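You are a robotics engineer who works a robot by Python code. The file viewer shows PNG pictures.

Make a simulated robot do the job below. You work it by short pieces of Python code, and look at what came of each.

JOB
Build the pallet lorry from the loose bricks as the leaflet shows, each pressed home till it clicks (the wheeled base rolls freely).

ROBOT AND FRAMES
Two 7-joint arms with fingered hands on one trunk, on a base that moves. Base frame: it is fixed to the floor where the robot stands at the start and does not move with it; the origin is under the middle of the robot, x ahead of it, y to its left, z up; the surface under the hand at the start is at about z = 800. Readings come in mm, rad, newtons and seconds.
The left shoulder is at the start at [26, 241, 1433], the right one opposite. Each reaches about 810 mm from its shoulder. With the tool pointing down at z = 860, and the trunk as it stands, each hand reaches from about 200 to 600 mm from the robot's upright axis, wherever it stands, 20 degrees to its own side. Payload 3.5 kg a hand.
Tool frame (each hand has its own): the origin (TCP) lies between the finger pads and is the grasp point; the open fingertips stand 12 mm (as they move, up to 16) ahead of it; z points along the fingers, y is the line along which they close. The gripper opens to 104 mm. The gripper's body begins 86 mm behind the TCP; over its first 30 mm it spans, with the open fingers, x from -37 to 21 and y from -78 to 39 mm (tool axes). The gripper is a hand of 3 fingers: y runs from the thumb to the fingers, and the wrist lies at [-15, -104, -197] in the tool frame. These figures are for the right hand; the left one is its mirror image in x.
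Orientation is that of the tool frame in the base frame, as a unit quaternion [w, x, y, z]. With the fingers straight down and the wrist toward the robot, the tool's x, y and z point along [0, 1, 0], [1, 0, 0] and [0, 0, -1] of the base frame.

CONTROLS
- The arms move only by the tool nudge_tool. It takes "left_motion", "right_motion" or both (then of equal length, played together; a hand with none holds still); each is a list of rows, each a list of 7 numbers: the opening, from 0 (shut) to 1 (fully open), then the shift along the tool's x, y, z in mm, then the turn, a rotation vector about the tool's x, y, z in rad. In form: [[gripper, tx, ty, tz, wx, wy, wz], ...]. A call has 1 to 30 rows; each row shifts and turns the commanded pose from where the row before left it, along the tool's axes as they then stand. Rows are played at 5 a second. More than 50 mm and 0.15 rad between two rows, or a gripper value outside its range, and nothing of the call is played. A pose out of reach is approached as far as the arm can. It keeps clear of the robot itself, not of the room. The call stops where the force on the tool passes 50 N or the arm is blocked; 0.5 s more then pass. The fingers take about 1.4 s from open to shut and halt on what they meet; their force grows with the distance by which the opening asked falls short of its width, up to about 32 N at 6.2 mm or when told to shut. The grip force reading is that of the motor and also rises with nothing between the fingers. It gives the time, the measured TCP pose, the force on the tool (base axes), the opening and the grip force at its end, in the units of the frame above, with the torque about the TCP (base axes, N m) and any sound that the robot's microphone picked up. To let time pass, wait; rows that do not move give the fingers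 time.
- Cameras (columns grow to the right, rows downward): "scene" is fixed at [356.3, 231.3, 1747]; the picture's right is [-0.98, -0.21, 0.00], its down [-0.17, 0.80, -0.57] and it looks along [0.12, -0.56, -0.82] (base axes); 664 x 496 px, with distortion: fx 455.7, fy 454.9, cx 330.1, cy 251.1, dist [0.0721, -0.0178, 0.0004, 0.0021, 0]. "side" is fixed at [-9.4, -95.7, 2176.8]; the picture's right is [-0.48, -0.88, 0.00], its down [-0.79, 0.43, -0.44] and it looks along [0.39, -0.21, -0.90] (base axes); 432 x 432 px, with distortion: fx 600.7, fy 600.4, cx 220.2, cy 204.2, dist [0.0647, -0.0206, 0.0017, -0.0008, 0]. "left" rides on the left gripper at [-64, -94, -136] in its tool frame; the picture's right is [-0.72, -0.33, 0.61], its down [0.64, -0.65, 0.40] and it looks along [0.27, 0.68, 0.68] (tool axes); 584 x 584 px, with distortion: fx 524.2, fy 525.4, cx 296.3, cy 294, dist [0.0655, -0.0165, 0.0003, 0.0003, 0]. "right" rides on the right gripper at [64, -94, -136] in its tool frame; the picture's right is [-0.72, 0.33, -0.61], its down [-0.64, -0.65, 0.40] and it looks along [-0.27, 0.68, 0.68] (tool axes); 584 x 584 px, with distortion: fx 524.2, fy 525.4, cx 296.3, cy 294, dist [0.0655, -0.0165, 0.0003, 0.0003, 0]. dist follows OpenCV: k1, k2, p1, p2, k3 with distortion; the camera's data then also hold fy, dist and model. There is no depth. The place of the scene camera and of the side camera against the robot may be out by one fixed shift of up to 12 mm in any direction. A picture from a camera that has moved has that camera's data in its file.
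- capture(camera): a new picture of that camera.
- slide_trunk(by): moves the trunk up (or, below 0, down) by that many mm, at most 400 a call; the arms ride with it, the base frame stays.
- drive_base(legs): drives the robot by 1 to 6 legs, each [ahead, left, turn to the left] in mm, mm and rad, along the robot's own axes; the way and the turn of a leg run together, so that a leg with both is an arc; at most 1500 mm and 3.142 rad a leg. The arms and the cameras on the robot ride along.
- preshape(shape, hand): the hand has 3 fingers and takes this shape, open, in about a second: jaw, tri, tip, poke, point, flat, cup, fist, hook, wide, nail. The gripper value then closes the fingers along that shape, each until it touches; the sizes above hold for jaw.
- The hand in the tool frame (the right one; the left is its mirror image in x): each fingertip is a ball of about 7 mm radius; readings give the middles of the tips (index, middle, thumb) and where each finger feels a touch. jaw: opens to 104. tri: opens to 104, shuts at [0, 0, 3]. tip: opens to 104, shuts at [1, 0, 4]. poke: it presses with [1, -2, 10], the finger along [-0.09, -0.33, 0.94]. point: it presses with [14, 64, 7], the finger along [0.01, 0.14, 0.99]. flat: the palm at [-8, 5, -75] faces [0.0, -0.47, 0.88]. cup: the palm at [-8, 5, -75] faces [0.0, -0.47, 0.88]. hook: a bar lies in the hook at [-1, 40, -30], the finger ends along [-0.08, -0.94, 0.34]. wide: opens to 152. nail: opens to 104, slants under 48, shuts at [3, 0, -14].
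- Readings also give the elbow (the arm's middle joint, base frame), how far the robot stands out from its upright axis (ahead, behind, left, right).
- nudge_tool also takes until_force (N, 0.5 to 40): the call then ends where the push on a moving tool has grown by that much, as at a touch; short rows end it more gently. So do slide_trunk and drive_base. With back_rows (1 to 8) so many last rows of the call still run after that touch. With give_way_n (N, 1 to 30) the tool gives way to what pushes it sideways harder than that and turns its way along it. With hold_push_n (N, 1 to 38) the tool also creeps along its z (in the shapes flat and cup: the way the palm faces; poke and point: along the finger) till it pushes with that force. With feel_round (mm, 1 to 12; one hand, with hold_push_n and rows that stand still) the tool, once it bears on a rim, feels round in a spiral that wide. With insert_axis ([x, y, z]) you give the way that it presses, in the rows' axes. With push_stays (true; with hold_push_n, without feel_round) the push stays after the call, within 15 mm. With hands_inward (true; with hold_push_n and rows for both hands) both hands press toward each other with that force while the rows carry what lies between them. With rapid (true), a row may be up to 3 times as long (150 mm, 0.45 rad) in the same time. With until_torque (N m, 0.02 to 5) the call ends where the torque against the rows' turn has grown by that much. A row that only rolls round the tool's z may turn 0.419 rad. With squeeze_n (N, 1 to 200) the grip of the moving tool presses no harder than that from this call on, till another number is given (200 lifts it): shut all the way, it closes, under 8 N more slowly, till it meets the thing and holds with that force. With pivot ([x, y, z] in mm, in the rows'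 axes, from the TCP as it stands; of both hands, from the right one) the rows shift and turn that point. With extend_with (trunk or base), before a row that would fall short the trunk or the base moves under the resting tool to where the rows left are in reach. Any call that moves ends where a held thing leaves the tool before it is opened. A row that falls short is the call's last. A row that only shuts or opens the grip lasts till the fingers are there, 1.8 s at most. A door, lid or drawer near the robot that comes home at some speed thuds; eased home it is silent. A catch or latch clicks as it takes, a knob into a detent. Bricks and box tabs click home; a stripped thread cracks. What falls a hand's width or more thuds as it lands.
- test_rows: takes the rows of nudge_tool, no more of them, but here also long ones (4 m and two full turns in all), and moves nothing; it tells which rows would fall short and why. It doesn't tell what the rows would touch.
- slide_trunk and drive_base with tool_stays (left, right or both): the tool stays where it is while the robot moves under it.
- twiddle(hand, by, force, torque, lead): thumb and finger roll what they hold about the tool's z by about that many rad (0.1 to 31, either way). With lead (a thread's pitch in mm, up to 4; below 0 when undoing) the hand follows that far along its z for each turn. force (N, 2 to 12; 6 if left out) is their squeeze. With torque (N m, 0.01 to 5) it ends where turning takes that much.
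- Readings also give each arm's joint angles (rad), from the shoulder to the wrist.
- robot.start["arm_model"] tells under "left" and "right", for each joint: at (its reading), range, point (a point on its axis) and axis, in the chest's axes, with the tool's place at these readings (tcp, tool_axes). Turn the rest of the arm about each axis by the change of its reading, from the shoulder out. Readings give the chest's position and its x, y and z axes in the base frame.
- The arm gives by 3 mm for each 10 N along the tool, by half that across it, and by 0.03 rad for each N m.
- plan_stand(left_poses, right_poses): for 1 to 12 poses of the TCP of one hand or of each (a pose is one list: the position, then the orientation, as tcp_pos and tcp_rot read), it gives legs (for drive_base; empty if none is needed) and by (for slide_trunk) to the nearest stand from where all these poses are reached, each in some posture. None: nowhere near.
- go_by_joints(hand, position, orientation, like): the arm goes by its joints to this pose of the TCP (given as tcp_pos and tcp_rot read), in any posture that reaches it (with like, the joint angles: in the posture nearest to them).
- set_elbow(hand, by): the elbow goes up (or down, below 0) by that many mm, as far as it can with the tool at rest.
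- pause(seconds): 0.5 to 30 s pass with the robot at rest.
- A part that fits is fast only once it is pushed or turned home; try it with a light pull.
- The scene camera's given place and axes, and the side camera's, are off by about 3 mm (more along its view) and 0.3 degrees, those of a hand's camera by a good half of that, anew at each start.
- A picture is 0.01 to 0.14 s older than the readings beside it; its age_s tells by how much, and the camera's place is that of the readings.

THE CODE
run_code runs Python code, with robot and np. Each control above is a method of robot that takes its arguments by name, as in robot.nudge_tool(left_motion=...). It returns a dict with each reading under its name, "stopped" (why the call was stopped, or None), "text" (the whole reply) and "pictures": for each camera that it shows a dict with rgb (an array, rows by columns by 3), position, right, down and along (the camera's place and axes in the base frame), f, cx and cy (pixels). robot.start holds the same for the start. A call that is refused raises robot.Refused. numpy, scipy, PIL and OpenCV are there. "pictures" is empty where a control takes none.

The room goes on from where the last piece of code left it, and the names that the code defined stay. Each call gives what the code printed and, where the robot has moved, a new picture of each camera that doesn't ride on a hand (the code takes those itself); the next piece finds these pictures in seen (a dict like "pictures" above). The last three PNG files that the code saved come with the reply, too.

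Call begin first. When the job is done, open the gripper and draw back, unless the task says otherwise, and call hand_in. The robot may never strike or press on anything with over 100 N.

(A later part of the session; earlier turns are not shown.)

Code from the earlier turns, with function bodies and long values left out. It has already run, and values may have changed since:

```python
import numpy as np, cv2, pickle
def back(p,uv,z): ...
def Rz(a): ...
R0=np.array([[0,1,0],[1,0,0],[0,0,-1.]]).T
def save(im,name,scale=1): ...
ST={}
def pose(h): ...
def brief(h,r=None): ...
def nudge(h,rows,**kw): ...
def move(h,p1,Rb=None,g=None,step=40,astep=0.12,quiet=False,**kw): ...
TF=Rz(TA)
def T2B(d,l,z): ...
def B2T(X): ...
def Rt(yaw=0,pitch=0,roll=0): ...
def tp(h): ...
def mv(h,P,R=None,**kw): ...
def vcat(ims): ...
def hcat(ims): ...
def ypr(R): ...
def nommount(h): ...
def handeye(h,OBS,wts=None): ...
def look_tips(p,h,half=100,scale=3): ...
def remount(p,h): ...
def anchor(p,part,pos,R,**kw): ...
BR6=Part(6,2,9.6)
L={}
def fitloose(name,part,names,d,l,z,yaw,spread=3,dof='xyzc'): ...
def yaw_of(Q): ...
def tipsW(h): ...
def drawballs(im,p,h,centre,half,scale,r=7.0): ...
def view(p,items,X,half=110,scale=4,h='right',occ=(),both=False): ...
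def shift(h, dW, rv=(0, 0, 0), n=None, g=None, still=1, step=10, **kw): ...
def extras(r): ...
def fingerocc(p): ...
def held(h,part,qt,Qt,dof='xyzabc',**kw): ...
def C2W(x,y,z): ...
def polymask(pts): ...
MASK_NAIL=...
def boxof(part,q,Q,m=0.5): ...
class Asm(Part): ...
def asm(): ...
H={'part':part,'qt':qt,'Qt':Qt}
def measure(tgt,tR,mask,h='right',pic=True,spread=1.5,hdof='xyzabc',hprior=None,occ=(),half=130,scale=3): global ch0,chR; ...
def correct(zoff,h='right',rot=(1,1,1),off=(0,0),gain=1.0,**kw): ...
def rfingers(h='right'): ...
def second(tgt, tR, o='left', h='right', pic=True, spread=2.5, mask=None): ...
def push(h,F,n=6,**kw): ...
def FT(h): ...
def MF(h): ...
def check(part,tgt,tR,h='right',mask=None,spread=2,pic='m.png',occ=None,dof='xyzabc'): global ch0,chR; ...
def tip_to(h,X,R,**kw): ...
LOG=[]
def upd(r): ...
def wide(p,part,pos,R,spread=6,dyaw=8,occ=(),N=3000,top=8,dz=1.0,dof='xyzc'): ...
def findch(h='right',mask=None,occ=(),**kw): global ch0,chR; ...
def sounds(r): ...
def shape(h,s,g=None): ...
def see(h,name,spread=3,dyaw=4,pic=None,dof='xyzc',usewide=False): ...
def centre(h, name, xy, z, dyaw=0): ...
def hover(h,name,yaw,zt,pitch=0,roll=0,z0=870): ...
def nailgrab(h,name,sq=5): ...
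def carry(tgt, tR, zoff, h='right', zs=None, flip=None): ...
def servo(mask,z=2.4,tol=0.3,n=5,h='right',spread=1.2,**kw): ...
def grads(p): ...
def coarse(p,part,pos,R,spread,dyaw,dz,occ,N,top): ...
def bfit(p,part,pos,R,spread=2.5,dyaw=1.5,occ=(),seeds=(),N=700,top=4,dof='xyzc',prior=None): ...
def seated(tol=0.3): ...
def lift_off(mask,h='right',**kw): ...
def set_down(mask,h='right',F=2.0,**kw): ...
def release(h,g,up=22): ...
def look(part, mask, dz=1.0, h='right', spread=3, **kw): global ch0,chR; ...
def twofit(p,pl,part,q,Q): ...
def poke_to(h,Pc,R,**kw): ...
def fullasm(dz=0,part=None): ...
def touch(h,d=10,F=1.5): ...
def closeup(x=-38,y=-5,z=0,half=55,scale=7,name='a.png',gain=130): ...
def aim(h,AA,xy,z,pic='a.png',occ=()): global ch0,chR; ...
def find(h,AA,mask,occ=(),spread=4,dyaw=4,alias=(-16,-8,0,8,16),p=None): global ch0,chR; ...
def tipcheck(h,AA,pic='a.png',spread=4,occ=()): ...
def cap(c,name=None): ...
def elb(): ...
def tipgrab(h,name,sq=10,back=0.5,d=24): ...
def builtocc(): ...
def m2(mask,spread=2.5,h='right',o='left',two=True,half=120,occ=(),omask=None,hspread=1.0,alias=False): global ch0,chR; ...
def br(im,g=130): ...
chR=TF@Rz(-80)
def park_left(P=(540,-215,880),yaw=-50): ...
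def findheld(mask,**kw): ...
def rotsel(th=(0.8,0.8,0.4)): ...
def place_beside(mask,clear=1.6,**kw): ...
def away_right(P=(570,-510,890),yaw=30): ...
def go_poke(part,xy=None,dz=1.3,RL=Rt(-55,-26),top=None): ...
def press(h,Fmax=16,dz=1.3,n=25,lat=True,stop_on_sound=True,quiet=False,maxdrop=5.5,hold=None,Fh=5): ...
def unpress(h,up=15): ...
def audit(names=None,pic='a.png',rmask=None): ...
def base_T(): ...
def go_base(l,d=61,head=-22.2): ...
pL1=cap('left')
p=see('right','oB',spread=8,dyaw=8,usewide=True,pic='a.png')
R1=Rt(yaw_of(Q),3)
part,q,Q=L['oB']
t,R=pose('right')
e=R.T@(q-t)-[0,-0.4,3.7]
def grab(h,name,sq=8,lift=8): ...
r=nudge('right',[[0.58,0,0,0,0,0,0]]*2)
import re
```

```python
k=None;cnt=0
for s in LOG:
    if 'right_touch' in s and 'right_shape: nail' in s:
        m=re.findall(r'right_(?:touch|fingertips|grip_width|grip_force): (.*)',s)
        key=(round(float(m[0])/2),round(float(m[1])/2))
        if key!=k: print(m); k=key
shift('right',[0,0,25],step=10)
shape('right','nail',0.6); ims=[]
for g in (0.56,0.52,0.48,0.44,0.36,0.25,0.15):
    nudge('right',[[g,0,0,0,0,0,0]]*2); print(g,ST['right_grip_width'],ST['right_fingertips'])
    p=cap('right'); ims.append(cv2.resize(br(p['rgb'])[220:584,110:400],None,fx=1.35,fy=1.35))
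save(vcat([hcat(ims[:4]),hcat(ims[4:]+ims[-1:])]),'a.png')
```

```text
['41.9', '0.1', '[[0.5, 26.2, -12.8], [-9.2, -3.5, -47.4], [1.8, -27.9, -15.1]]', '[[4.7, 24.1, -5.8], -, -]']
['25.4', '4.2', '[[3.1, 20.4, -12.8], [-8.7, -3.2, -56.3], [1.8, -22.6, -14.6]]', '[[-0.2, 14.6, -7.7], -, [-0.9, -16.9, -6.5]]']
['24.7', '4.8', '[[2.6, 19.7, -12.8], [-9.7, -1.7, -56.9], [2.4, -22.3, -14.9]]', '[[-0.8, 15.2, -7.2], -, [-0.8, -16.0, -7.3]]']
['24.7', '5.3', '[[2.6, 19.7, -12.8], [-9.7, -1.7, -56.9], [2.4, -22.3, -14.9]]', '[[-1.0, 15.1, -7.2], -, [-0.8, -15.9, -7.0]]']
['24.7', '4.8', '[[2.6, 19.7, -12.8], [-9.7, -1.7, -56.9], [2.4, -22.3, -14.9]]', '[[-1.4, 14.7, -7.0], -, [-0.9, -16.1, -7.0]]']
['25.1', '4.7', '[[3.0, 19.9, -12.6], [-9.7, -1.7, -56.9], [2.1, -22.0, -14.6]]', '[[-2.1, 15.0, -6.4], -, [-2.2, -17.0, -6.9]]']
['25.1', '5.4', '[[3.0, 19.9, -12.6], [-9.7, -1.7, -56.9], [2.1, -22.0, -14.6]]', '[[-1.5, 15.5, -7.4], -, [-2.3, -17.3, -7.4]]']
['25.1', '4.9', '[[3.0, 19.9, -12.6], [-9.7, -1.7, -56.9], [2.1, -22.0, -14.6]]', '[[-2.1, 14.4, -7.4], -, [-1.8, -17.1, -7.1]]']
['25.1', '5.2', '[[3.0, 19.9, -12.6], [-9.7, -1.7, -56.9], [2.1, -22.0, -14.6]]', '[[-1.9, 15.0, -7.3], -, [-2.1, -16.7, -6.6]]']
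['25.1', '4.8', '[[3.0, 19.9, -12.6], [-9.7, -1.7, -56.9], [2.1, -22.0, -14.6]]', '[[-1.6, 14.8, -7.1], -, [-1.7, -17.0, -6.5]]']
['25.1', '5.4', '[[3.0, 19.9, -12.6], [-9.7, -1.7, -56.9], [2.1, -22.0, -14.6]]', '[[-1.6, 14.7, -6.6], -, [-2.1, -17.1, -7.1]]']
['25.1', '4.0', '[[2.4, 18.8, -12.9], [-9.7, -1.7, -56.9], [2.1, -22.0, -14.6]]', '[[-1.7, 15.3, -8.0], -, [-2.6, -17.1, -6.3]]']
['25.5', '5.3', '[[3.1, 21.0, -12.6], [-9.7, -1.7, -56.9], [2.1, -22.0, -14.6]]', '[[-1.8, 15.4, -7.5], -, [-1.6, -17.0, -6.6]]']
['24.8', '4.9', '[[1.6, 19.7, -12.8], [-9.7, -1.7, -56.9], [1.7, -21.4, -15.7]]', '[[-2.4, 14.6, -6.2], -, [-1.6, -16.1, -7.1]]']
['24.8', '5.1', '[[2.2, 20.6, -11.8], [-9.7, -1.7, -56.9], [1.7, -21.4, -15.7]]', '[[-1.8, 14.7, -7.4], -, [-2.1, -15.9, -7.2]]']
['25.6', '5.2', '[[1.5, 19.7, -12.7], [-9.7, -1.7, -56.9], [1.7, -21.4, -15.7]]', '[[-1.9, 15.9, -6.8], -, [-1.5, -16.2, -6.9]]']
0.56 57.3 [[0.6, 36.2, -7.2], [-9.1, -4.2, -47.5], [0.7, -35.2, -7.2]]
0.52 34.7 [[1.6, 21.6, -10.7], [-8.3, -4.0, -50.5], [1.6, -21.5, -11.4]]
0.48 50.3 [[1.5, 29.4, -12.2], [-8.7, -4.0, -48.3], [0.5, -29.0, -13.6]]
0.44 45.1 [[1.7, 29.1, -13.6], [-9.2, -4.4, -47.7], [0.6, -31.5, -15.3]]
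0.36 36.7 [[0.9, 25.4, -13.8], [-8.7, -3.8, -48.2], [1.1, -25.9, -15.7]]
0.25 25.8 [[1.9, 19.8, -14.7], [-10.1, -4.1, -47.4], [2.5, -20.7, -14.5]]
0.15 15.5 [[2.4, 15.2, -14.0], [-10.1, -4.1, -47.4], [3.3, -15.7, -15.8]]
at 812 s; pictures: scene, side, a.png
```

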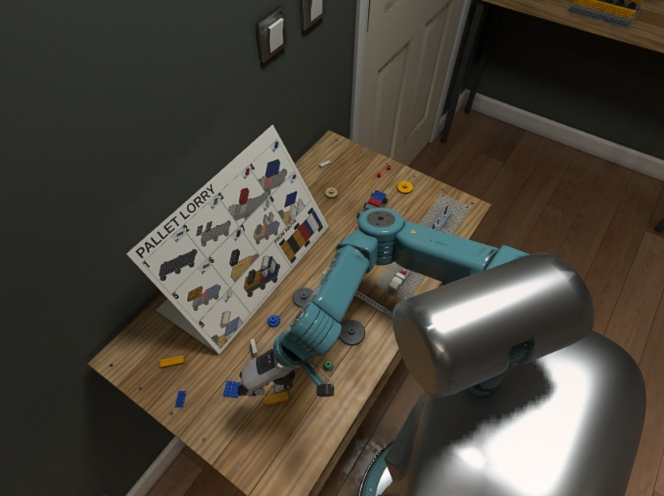

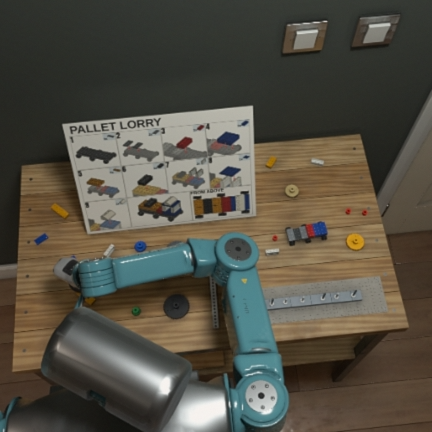

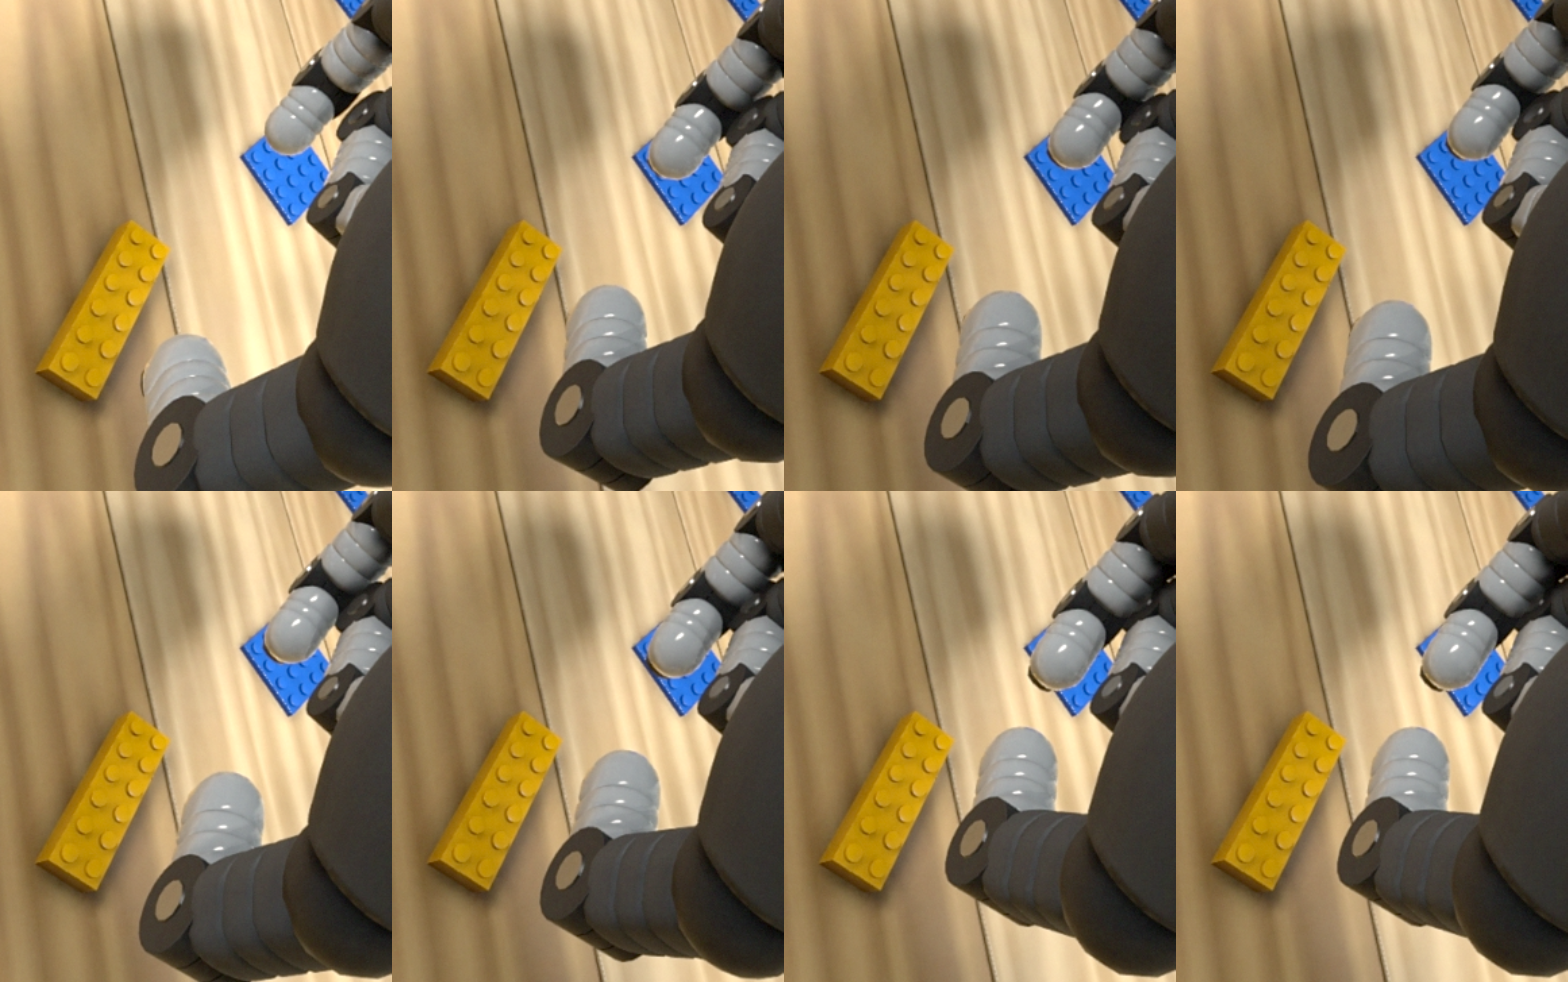

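```python
nudge('right',[[0.46,0,0,0,0,0,0]]*5); print(ST['right_grip_width'],ST['right_fingertips'])
part,q,Q=L['oB']
R1=Rt(yaw_of(Q),0); move('right',q-R1@np.array([-0.5,-1,2]),R1,step=8,quiet=True)
see('right','oB',spread=2)
centre('right','oB',(-0.5,-1),-3); see('right','oB',spread=2,pic='b.png')
```

```text
48.9 [[0.6, 30.8, -13.8], [-10.1, -4.1, -47.4], [0.6, -31.6, -13.0]]
oB [496.34 174.67 810.06] yaw 47.4 tool yaw 47.4 in tool [-0.83 -0.1   2.44] tips [  0.6  30.8 -13.8] [  0.6 -31.6 -13. ] score 3.54
oB [496.32 175.02 810.4 ] yaw 47.4 tool yaw 47.3 in tool [-0.27 -1.08 -2.89] tips [  0.6  30.8 -13.8] [  0.6 -31.6 -13. ] score 3.53
at 816 s; pictures: scene, side, b.png
```

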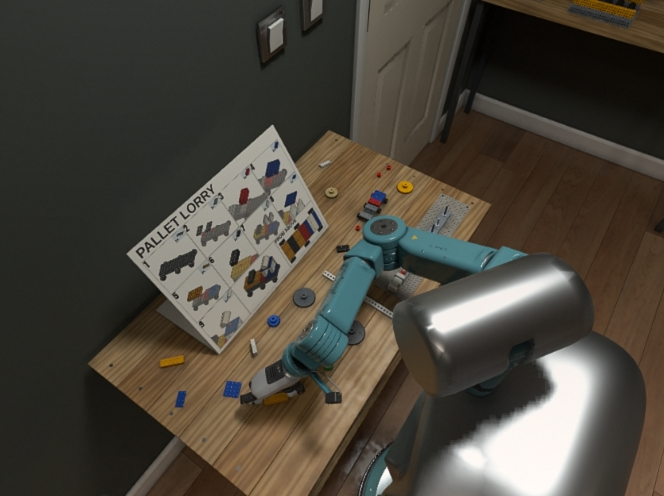

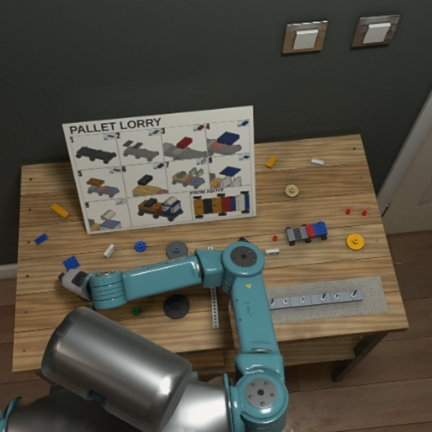

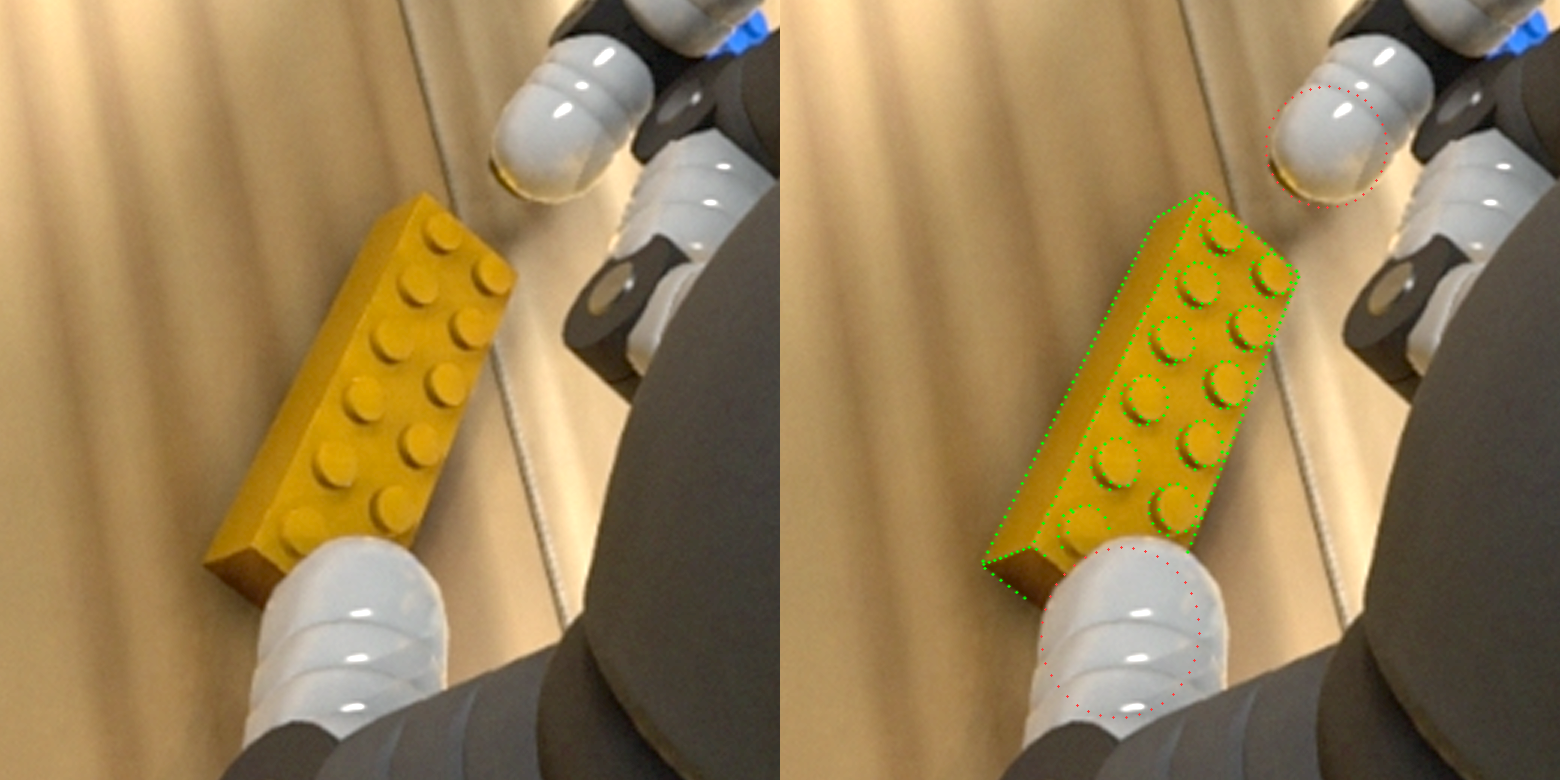

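```python
r=shift('right',[0,0,-6.8],n=8,still=1,until_force=2); brief('right'); print(ST.get('right_touch'))
see('right','oB',spread=1.5)
if not r['stopped']: grab('right','oB',sq=5)
```

```text
right t 818.3 pos [527.1 -24.8 800.6] F [-0.4, 0.8, 0.1] T [0.01, -0.01, -0.02] w 48.9 gf 0.1 stop None
None
oB [497.42 174.77 809.85] yaw 47.3 tool yaw 47.3 in tool [-1.   -1.11 -9.24] tips [  0.6  30.8 -13.8] [  0.6 -31.6 -13. ] score 3.47
right t 819.7 pos [527.1 -24.8 800.9] F [0.4, 0.5, 0.3] T [0.0, -0.06, 0.02] w 42.0 gf 5.0 stop None
[[-1.8, 23.9, -7.8], None, [-2.3, -24.5, -6.8]] [[1.6, 27.1, -14.3], [-8.5, -2.8, -53.6], [1.3, -29.2, -14.8]] []
held in tool [-0.73  0.83 -9.  ] world ypr [47.49  0.09 -1.9 ] tool ypr [47.27  0.45 -0.15]
right t 820.5 pos [525.7 -24.8 808.9] F [0.3, -0.5, -0.2] T [0.02, -0.06, -0.01] w 41.8 gf 5.1 stop None
[[-1.8, 24.3, -8.0], None, [-1.8, -24.1, -6.8]] []
held in tool [-0.77  1.01 -8.63] world ypr [47.65  0.06 -3.44] tool ypr [47.36  0.45 -0.15]
at 820 s; pictures: scene, side, a.png, b.png
```

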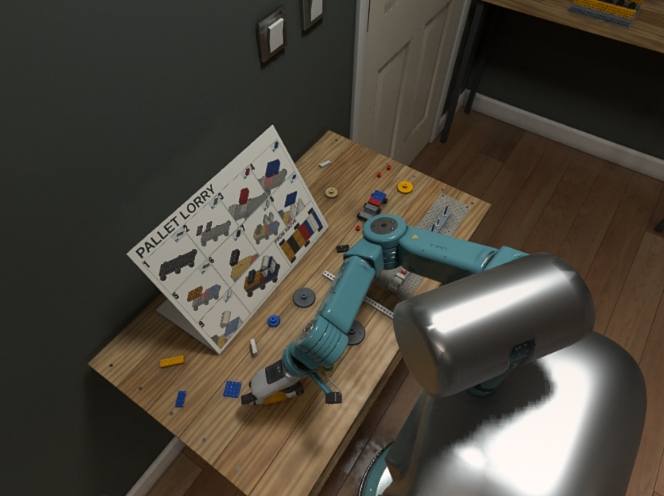

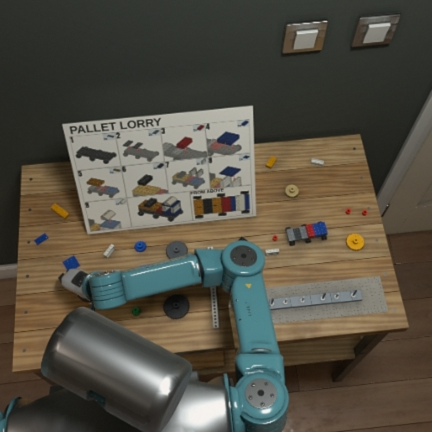

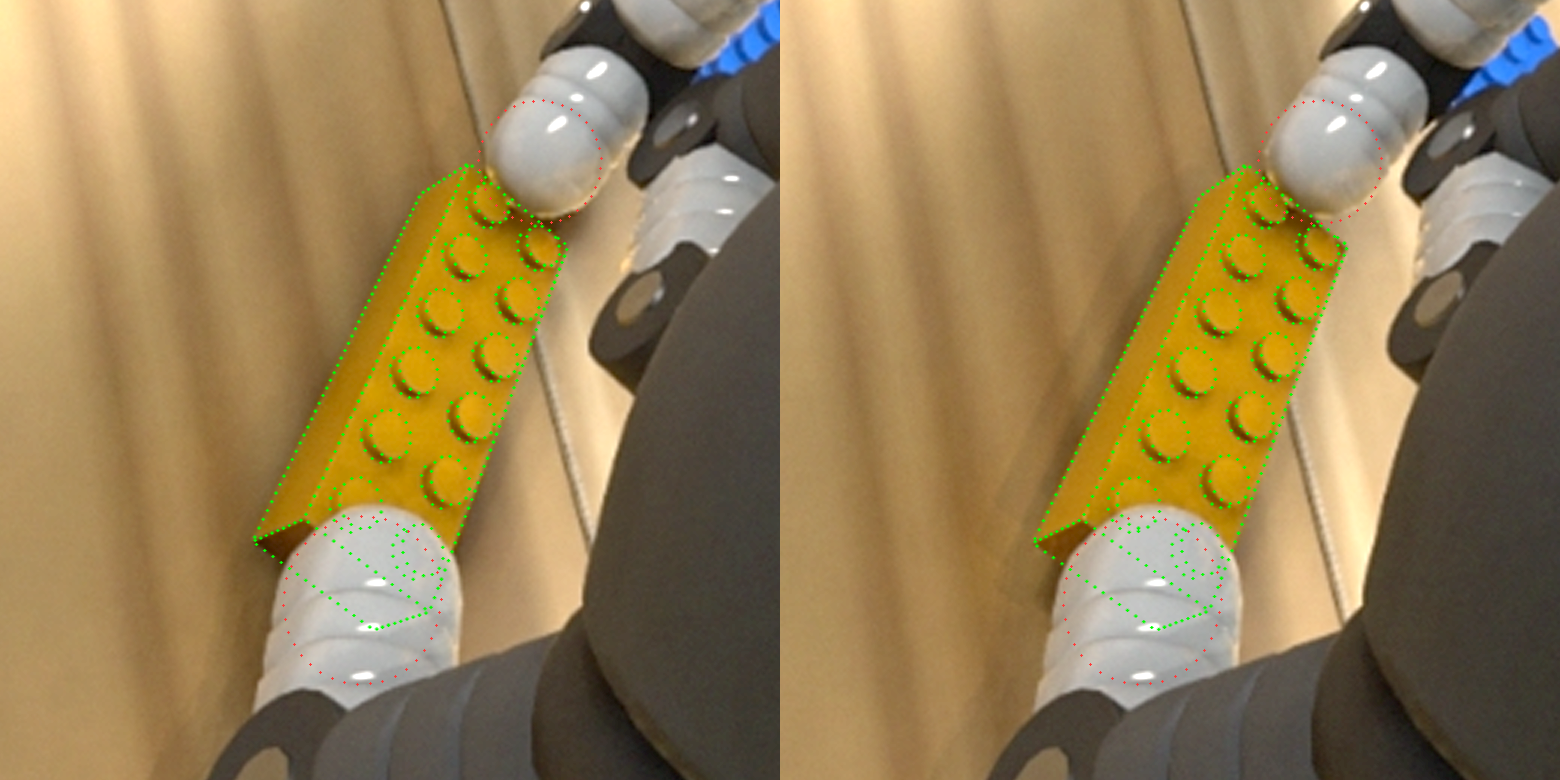

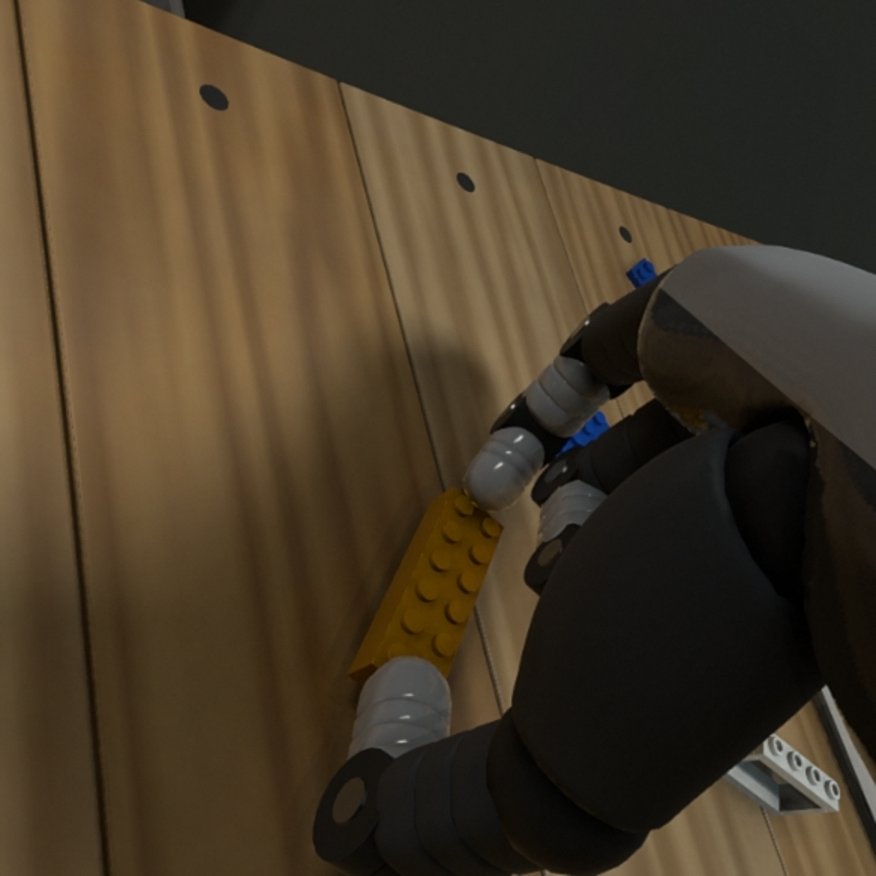

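```python
upd(robot.pause(seconds=15)); brief('right'); print(ST.get('right_touch'))
p,q,Q,qt,Qt=held('right',BR6,H['qt'],H['Qt'],verbose=False); H.update(qt=qt,Qt=Qt)
print(MASK_NAIL.shape if hasattr(MASK_NAIL,'shape') else MASK_NAIL, MASK_NAIL.dtype)
im=br(p['rgb']).copy(); m=MASK_NAIL>0; im[m]=im[m]//2+np.array([0,60,0],np.uint8)
for x in range(0,584,50): cv2.line(im,(x,0),(x,8),(255,255,0)); cv2.putText(im,str(x),(x,20),0,0.35,(255,255,0)); cv2.line(im,(0,x),(8,x),(255,255,0)); cv2.putText(im,str(x),(10,x+4),0,0.35,(255,255,0))
save(im,'a.png',1.6)
```

```text
right t 835.5 pos [525.9 -24.8 809. ] F [0.7, -0.6, 0.1] T [0.0, -0.02, 0.0] w 41.8 gf 4.8 stop None
[[-1.8, 25.0, -7.9], None, [-1.4, -24.1, -6.8]]
held in tool [-0.75  0.98 -8.68] world ypr [47.66  0.11 -3.45] tool ypr [47.36  0.45 -0.15]
(584, 584) bool
at 835 s; pictures: scene, side, a.png
```

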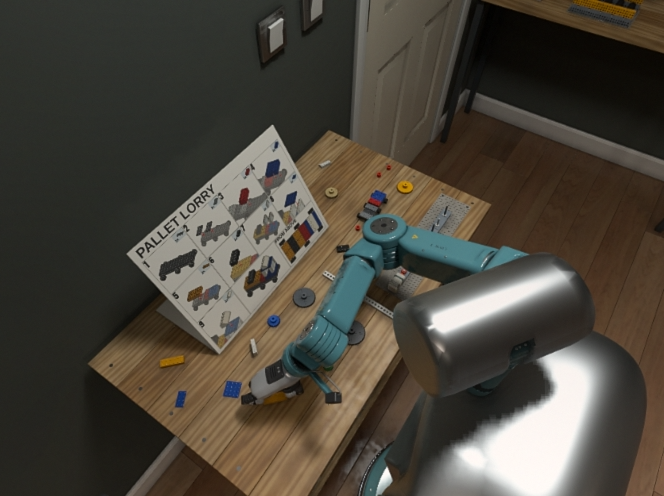

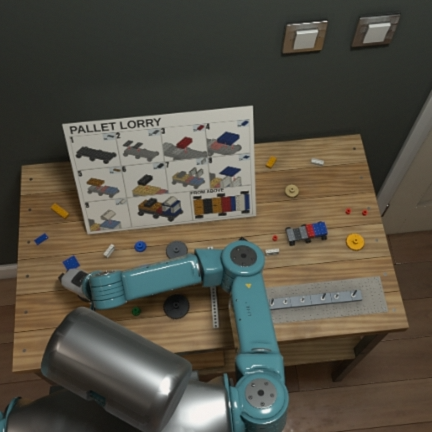

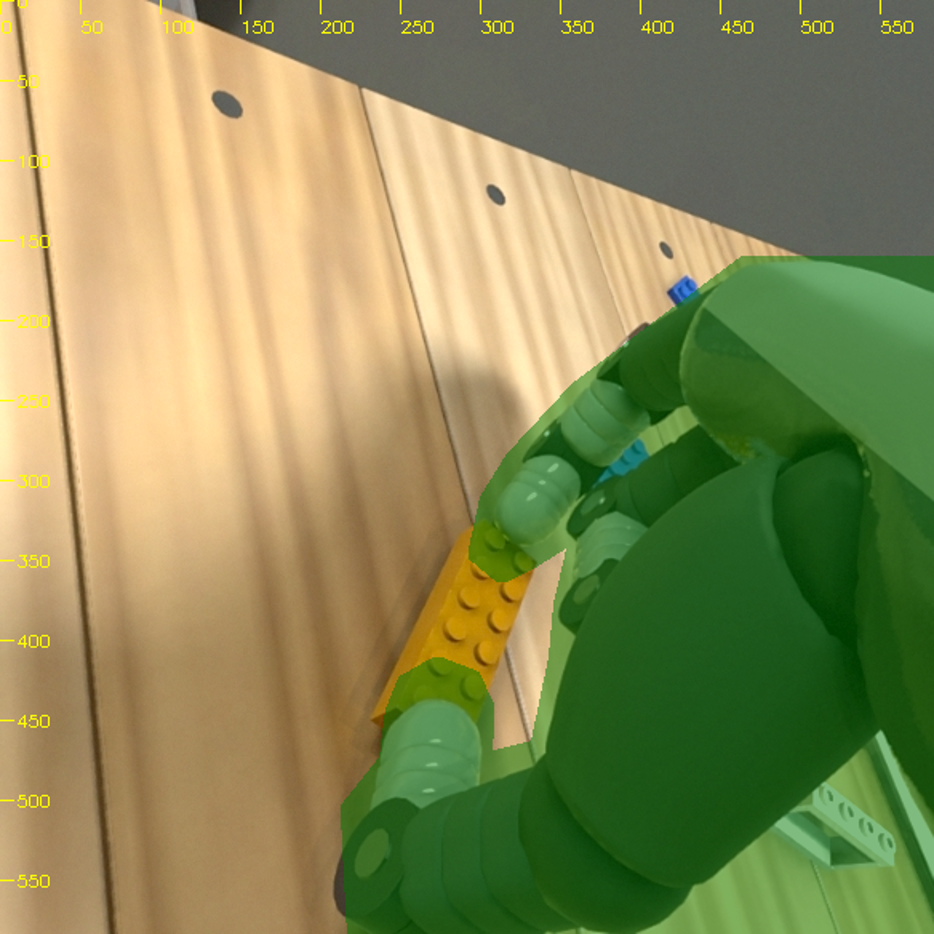

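```python
MASK_NAIL6=polymask([(583,165),(460,160),(440,175),(385,205),(345,255),(312,300),(311,325),(328,340),(348,332),(354,345),(350,400),(342,470),(298,488),(300,455),(285,440),(265,438),(243,452),(233,500),(212,520),(208,560),(215,583),(583,583)])
shift('right',[0,0,85],step=10); brief('right')
mv('left',(520,290,980),Rt(-40,0),quiet=True)
go_base(-324); brief('right'); elb()
p,q,Q,qt,Qt=held('right',BR6,H['qt'],H['Qt'],verbose=False); H.update(qt=qt,Qt=Qt)
tgt=np.array([-24,8,12.8]); tR=Rz(180)
print('part x in tool',Qt[:,0])
Rg=chR@tR@H['Qt'].T; print(ypr(Rg@R0.T))
```

```text
right t 837.6 pos [525.2 -25.5 892.7] F [0.4, -0.8, -0.4] T [0.02, 0.02, 0.0] w 41.8 gf 5.2 stop None
base (array([  62.43, -316.8 ]), np.float64(-22.001579333023614)) None [] hands [518.58 -83.99 979.5 ] [ 495.34 -201.47  892.9 ]
right t 842.5 pos [ 382.5 -373.7  892.9] F [0.4, -0.8, 0.5] T [0.01, -0.02, 0.03] w 41.8 gf 4.7 stop None
elbows [ 300.81  201.39 1058.6 ] [ 483.2  -551.51 1010.2 ]
held in tool [-1.04  1.48 -7.83] world ypr [48.14  0.04 -6.52] tool ypr [47.93  0.45 -0.15]
part x in tool [ 0.    1.   -0.01]
[94.92  0.43  6.37]
at 843 s; pictures: scene, side
```

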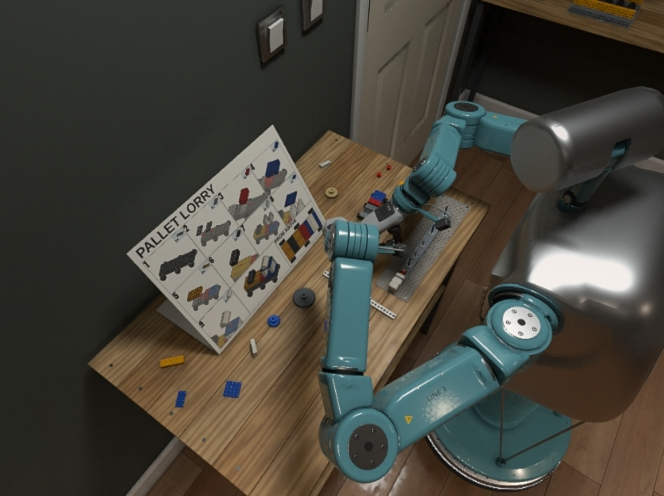

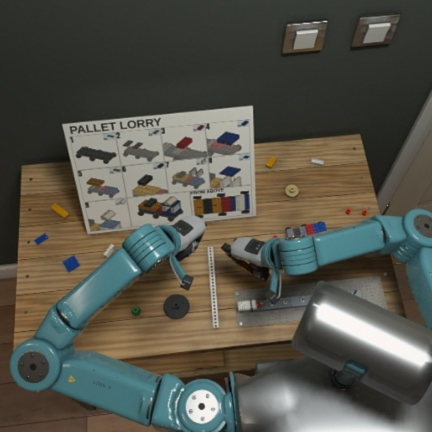

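```python
carry(tgt,tR,14,zs=880); elb()
mv('left',(540,-215,885),Rt(-50),quiet=True); H.pop('lrel',None); elb()
print(ST.get('right_touch'))
findheld(MASK_NAIL6); m2(MASK_NAIL6,hspread=1.5)
```

```text
hand ypr [94.92  0.43  6.37]
right t 846.1 pos [ 427.2 -545.7  835.4] F [0.1, 0.1, -0.1] T [0.02, -0.02, 0.0] w 41.8 gf 5.0 stop None
elbows [ 301.22  203.28 1058.2 ] [ 461.84 -641.56  970.5 ]
elbows [ 392.3   132.55 1017.3 ] [ 461.29 -642.32  970.2 ]
[[-3.4, 24.7, -8.6], None, [-1.5, -24.1, -6.7]]
  find [(-16, 3.42), (-8, 3.23), (0, 4.34), (8, 3.29), (16, 3.4)]
chassis T [ 597.77 -366.67  816.61] ypr [-85.11   0.     0.  ]
ERR [ 0.71 -0.79 14.65] rot [ 0.58 -0.35  0.17] | in tool [-0.53  0.66 -8.77] | chassis [ 597.78 -366.67  816.61] -85.12 sc 5.0 4.5
ERR2 [ 0.73 -0.81 14.65] rot [ 0.64 -0.44  0.14] off [0.7  1.48 2.81] sc 4.0 4.9
at 848 s; pictures: scene, side, m.png
```

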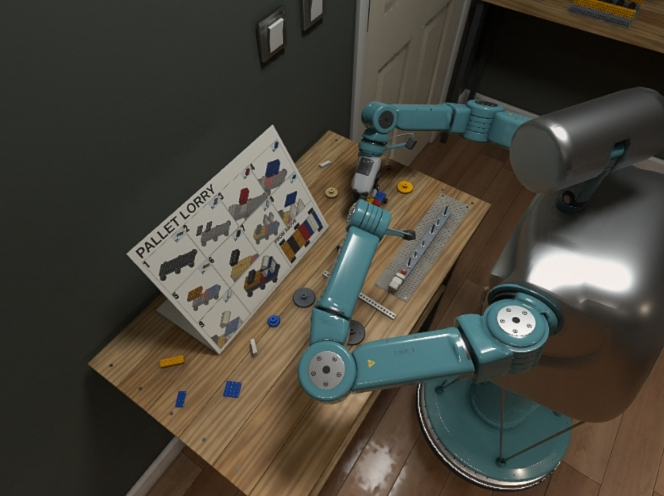

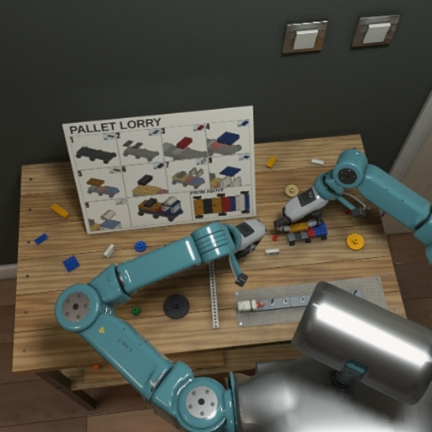

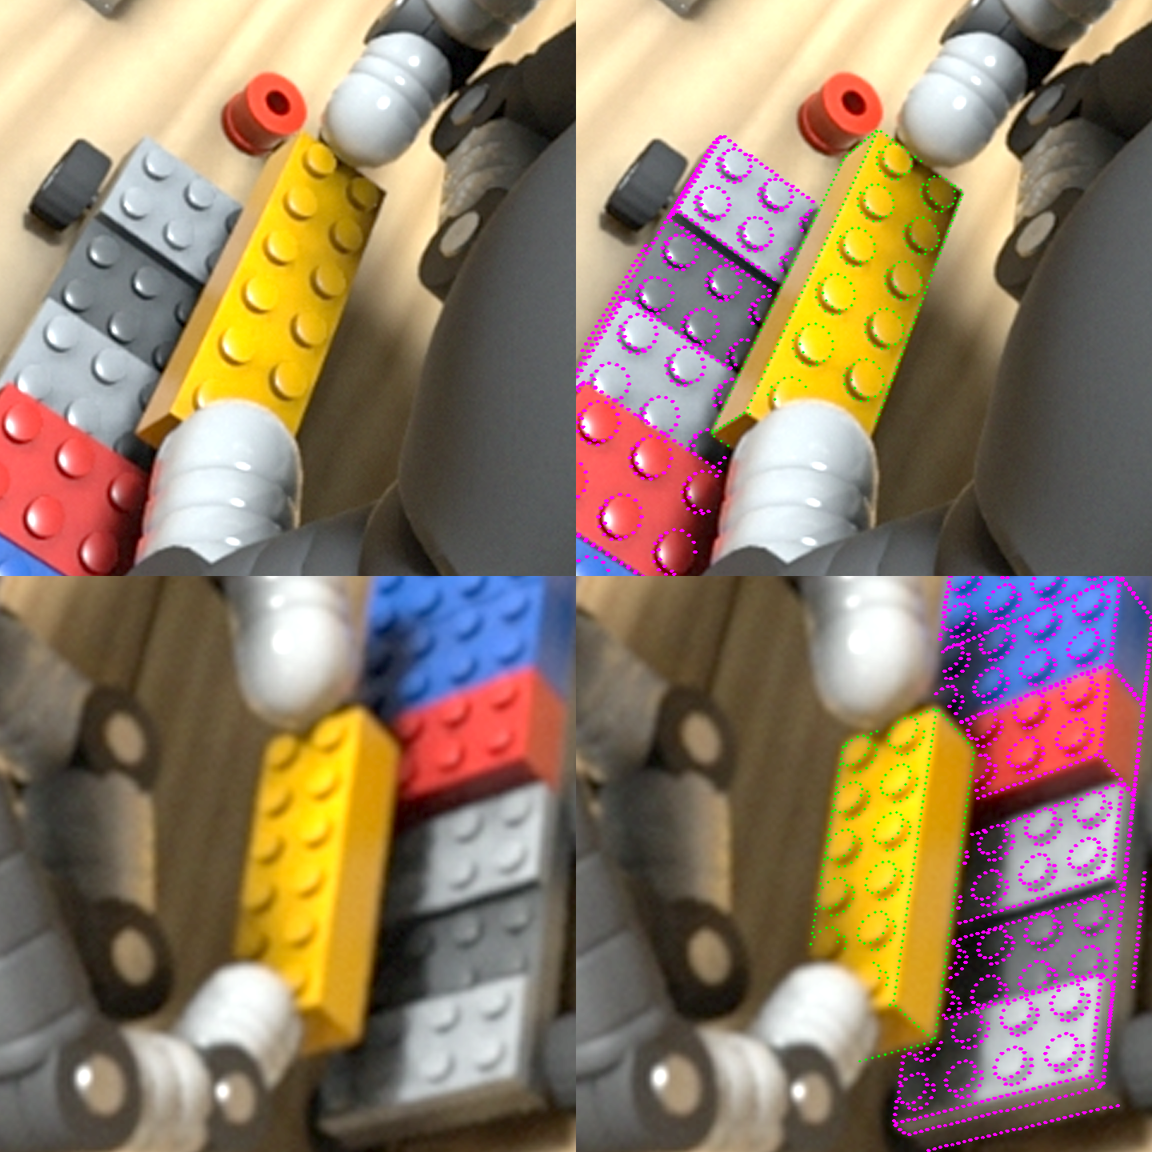

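```python
M=MASK_NAIL6
correct(8.5,off=(-1.3,0),rot=rotsel((1.5,0.8,0.4))); m2(M)
correct(4.0,off=(-1.2,0),rot=rotsel((1.5,0.8,0.4))); print(MF('right'),ST.get('right_touch')); m2(M)
correct(2.6,off=(-0.1,0),rot=rotsel((1.5,0.8,0.4))); print(MF('right'),ST.get('right_touch')); m2(M)
```

```text
ERR [-0.93  0.08  8.4 ] rot [ 0.73 -0.35  0.1 ] | in tool [-0.55  0.69 -8.75] | chassis [ 598.61 -366.77  816.64] -85.06 sc 5.0 4.4
ERR2 [-0.84  0.03  8.5 ] rot [ 0.76 -0.44  0.08] off [-0.12  1.86  2.8 ] sc 4.1 4.9
[0.24 0.74 0.3 ] [[-3.6, 23.4, -8.6], None, [-2.6, -23.7, -7.3]]
ERR [-2.02 -0.45  4.16] rot [ 0.96 -0.23  0.21] | in tool [-0.61  0.77 -8.64] | chassis [ 598.46 -365.55  817.96] -85.13 sc 4.9 4.5
ERR2 [-1.76 -0.58  4.51] rot [ 0.96 -0.39  0.16] off [-0.37  0.6   1.39] sc 4.1 4.7
[-0.5 -0.1 -0.9] [[-3.1, 24.2, -7.6], None, [-1.8, -24.7, -7.1]]
ERR [-0.12  0.57  2.23] rot [ 0.8  -0.36  0.14] | in tool [-0.54  0.68 -8.78] | chassis [ 597.31 -366.09  816.63] -85.08 sc 4.7 4.3
ERR2 [0.01 0.5  2.4 ] rot [ 0.9  -0.39  0.14] off [0.84 0.69 2.78] sc 4.1 4.6
at 850 s; pictures: scene, side, m.png
```

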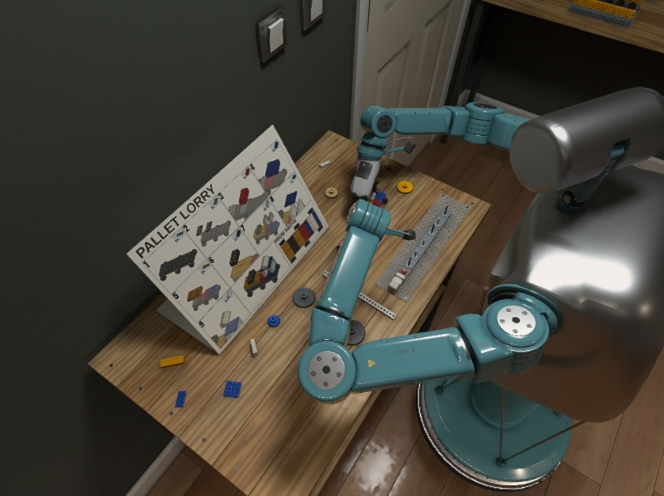

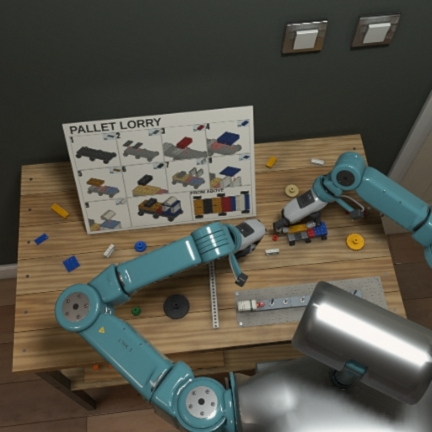

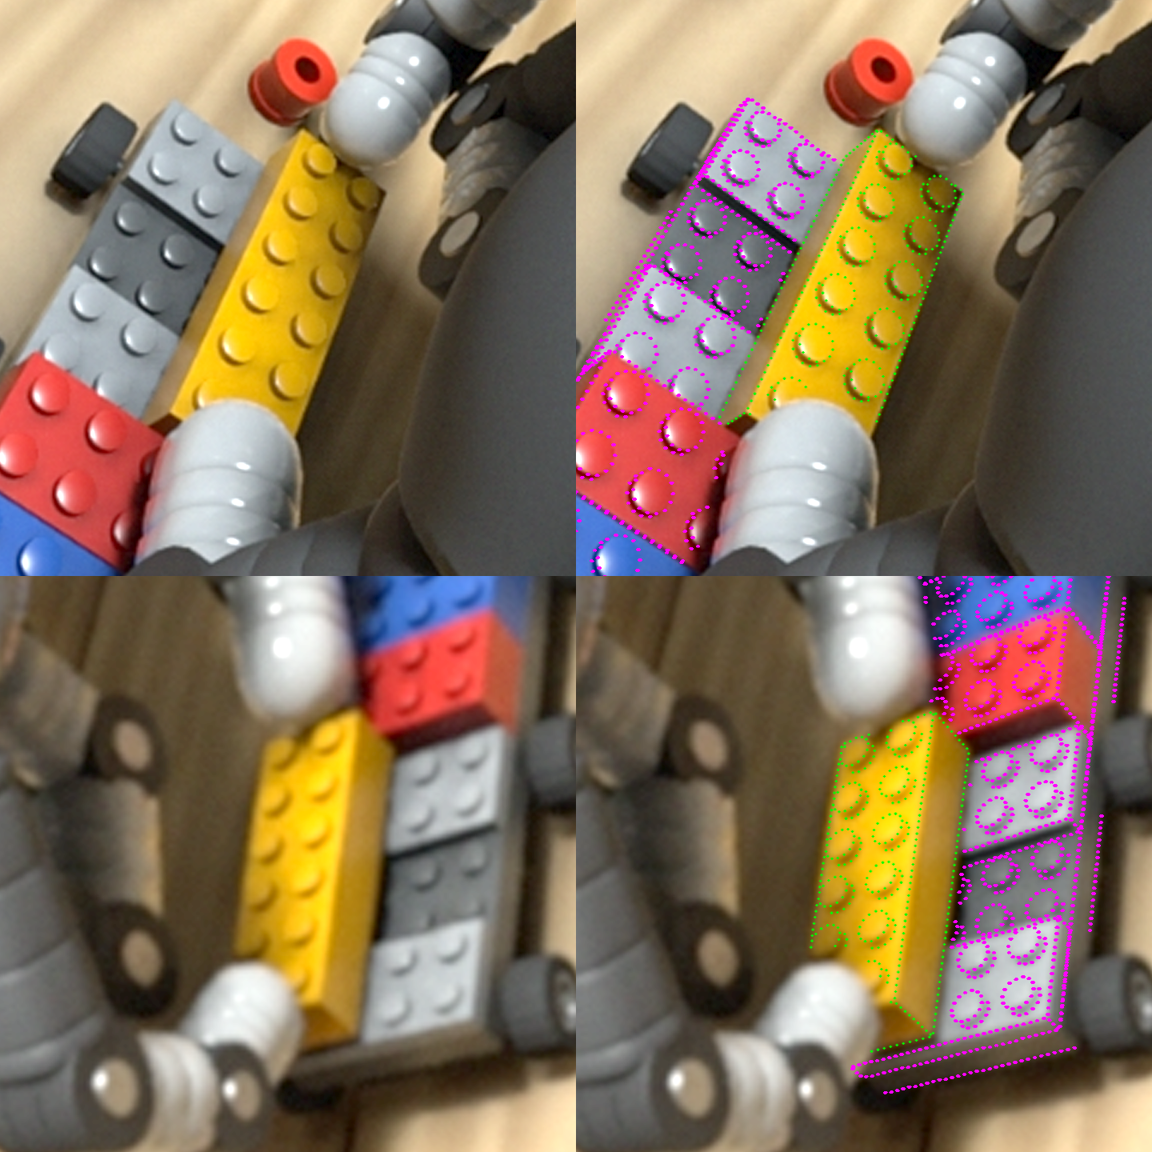

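```python
H['rv'][:]=0
set_down(M,F=1.5); print(ST.get('right_touch'),'seated',seated(0.35))
```

```text
down [ 0.54 -0.15  2.14] []
ERR [-0.15 -0.4   1.16] rot [ 0.86 -0.06  0.04] | in tool [-0.53  0.65 -8.85] | chassis [ 597.75 -366.32  816.57] -85.04 sc 4.8 4.4
ERR2 [ 0.18 -0.56  1.62] rot [ 0.98 -0.2   0.01] off [0.43 0.72 2.81] sc 4.1 4.5
[[-3.2, 24.2, -8.8], None, [-2.0, -24.4, -7.0]] seated False
at 851 s; pictures: scene, side, m.png
```

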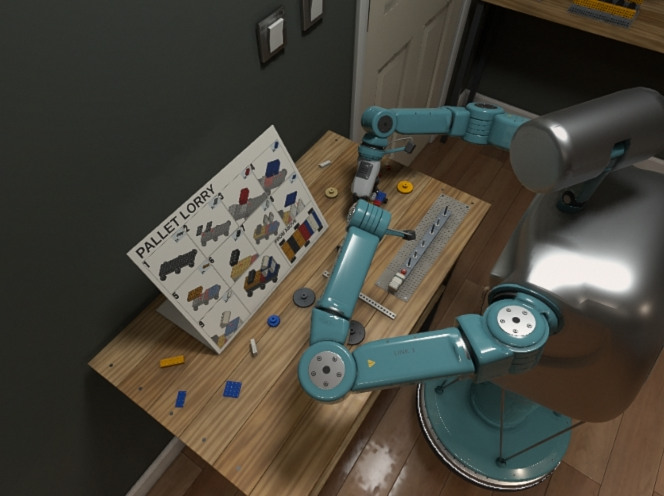

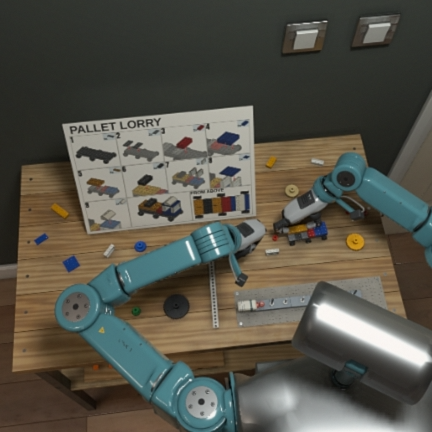

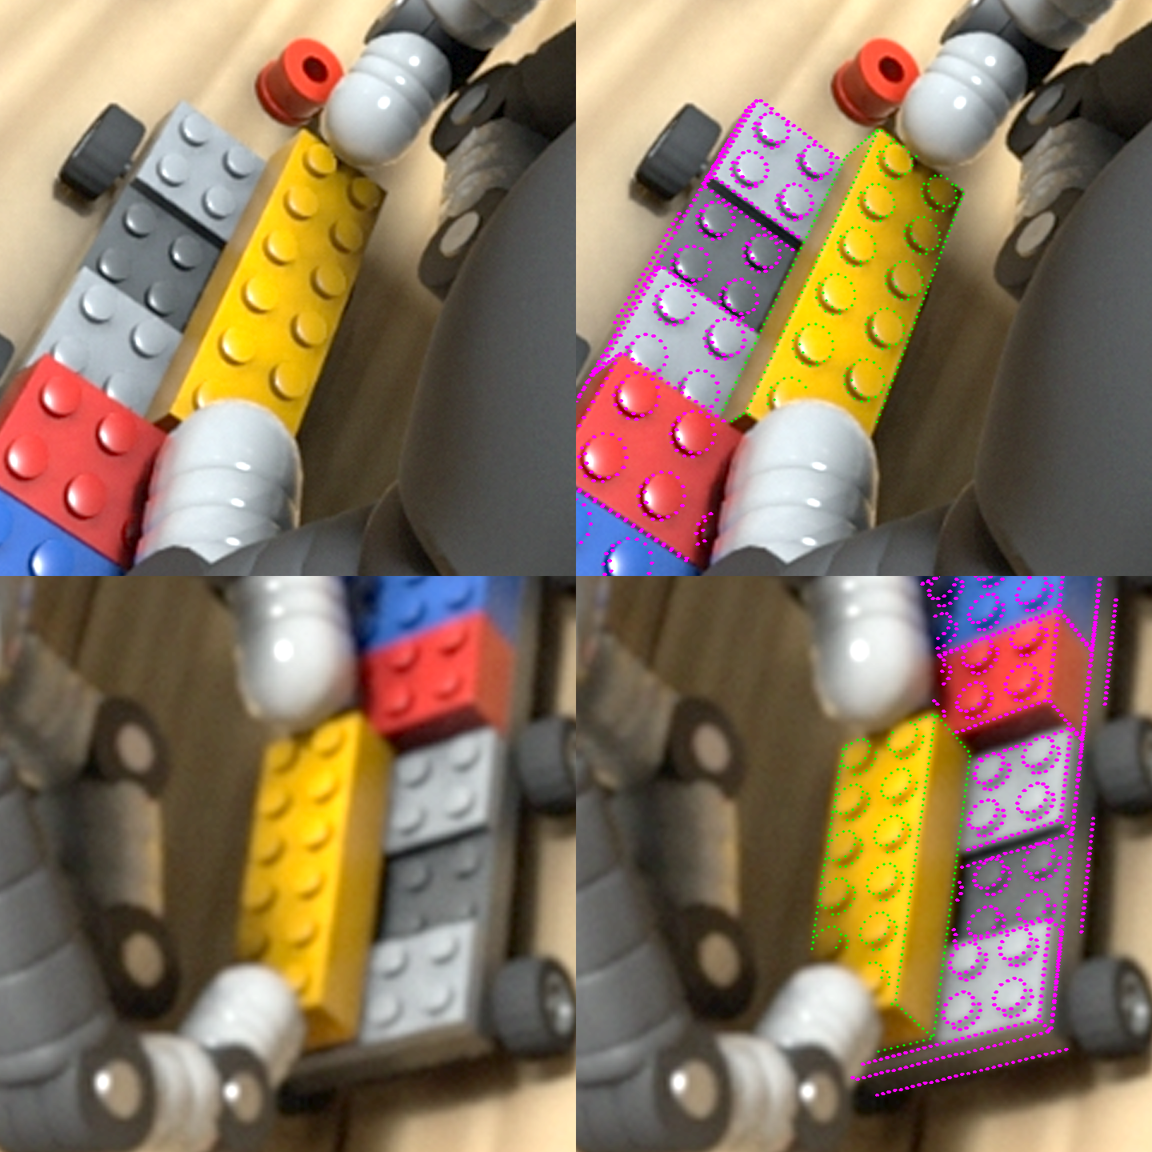

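```python
shift('right',H['Cq']@np.array([0,0.7,0]),n=2,still=3); print(MF('right')); m2(M); print('seated',seated(0.35))
```

```text
[ 0.22 -0.15  2.41]
ERR [ 0.   -0.46  1.4 ] rot [ 0.87 -0.04  0.07] | in tool [-0.51  0.61 -8.91] | chassis [ 597.67 -366.24  816.4 ] -85.06 sc 4.9 4.4
ERR2 [ 0.17 -0.54  1.63] rot [ 1.01 -0.1   0.04] off [0.45 0.58 2.89] sc 4.1 4.6
seated False
at 852 s; pictures: scene, side, m.png
```

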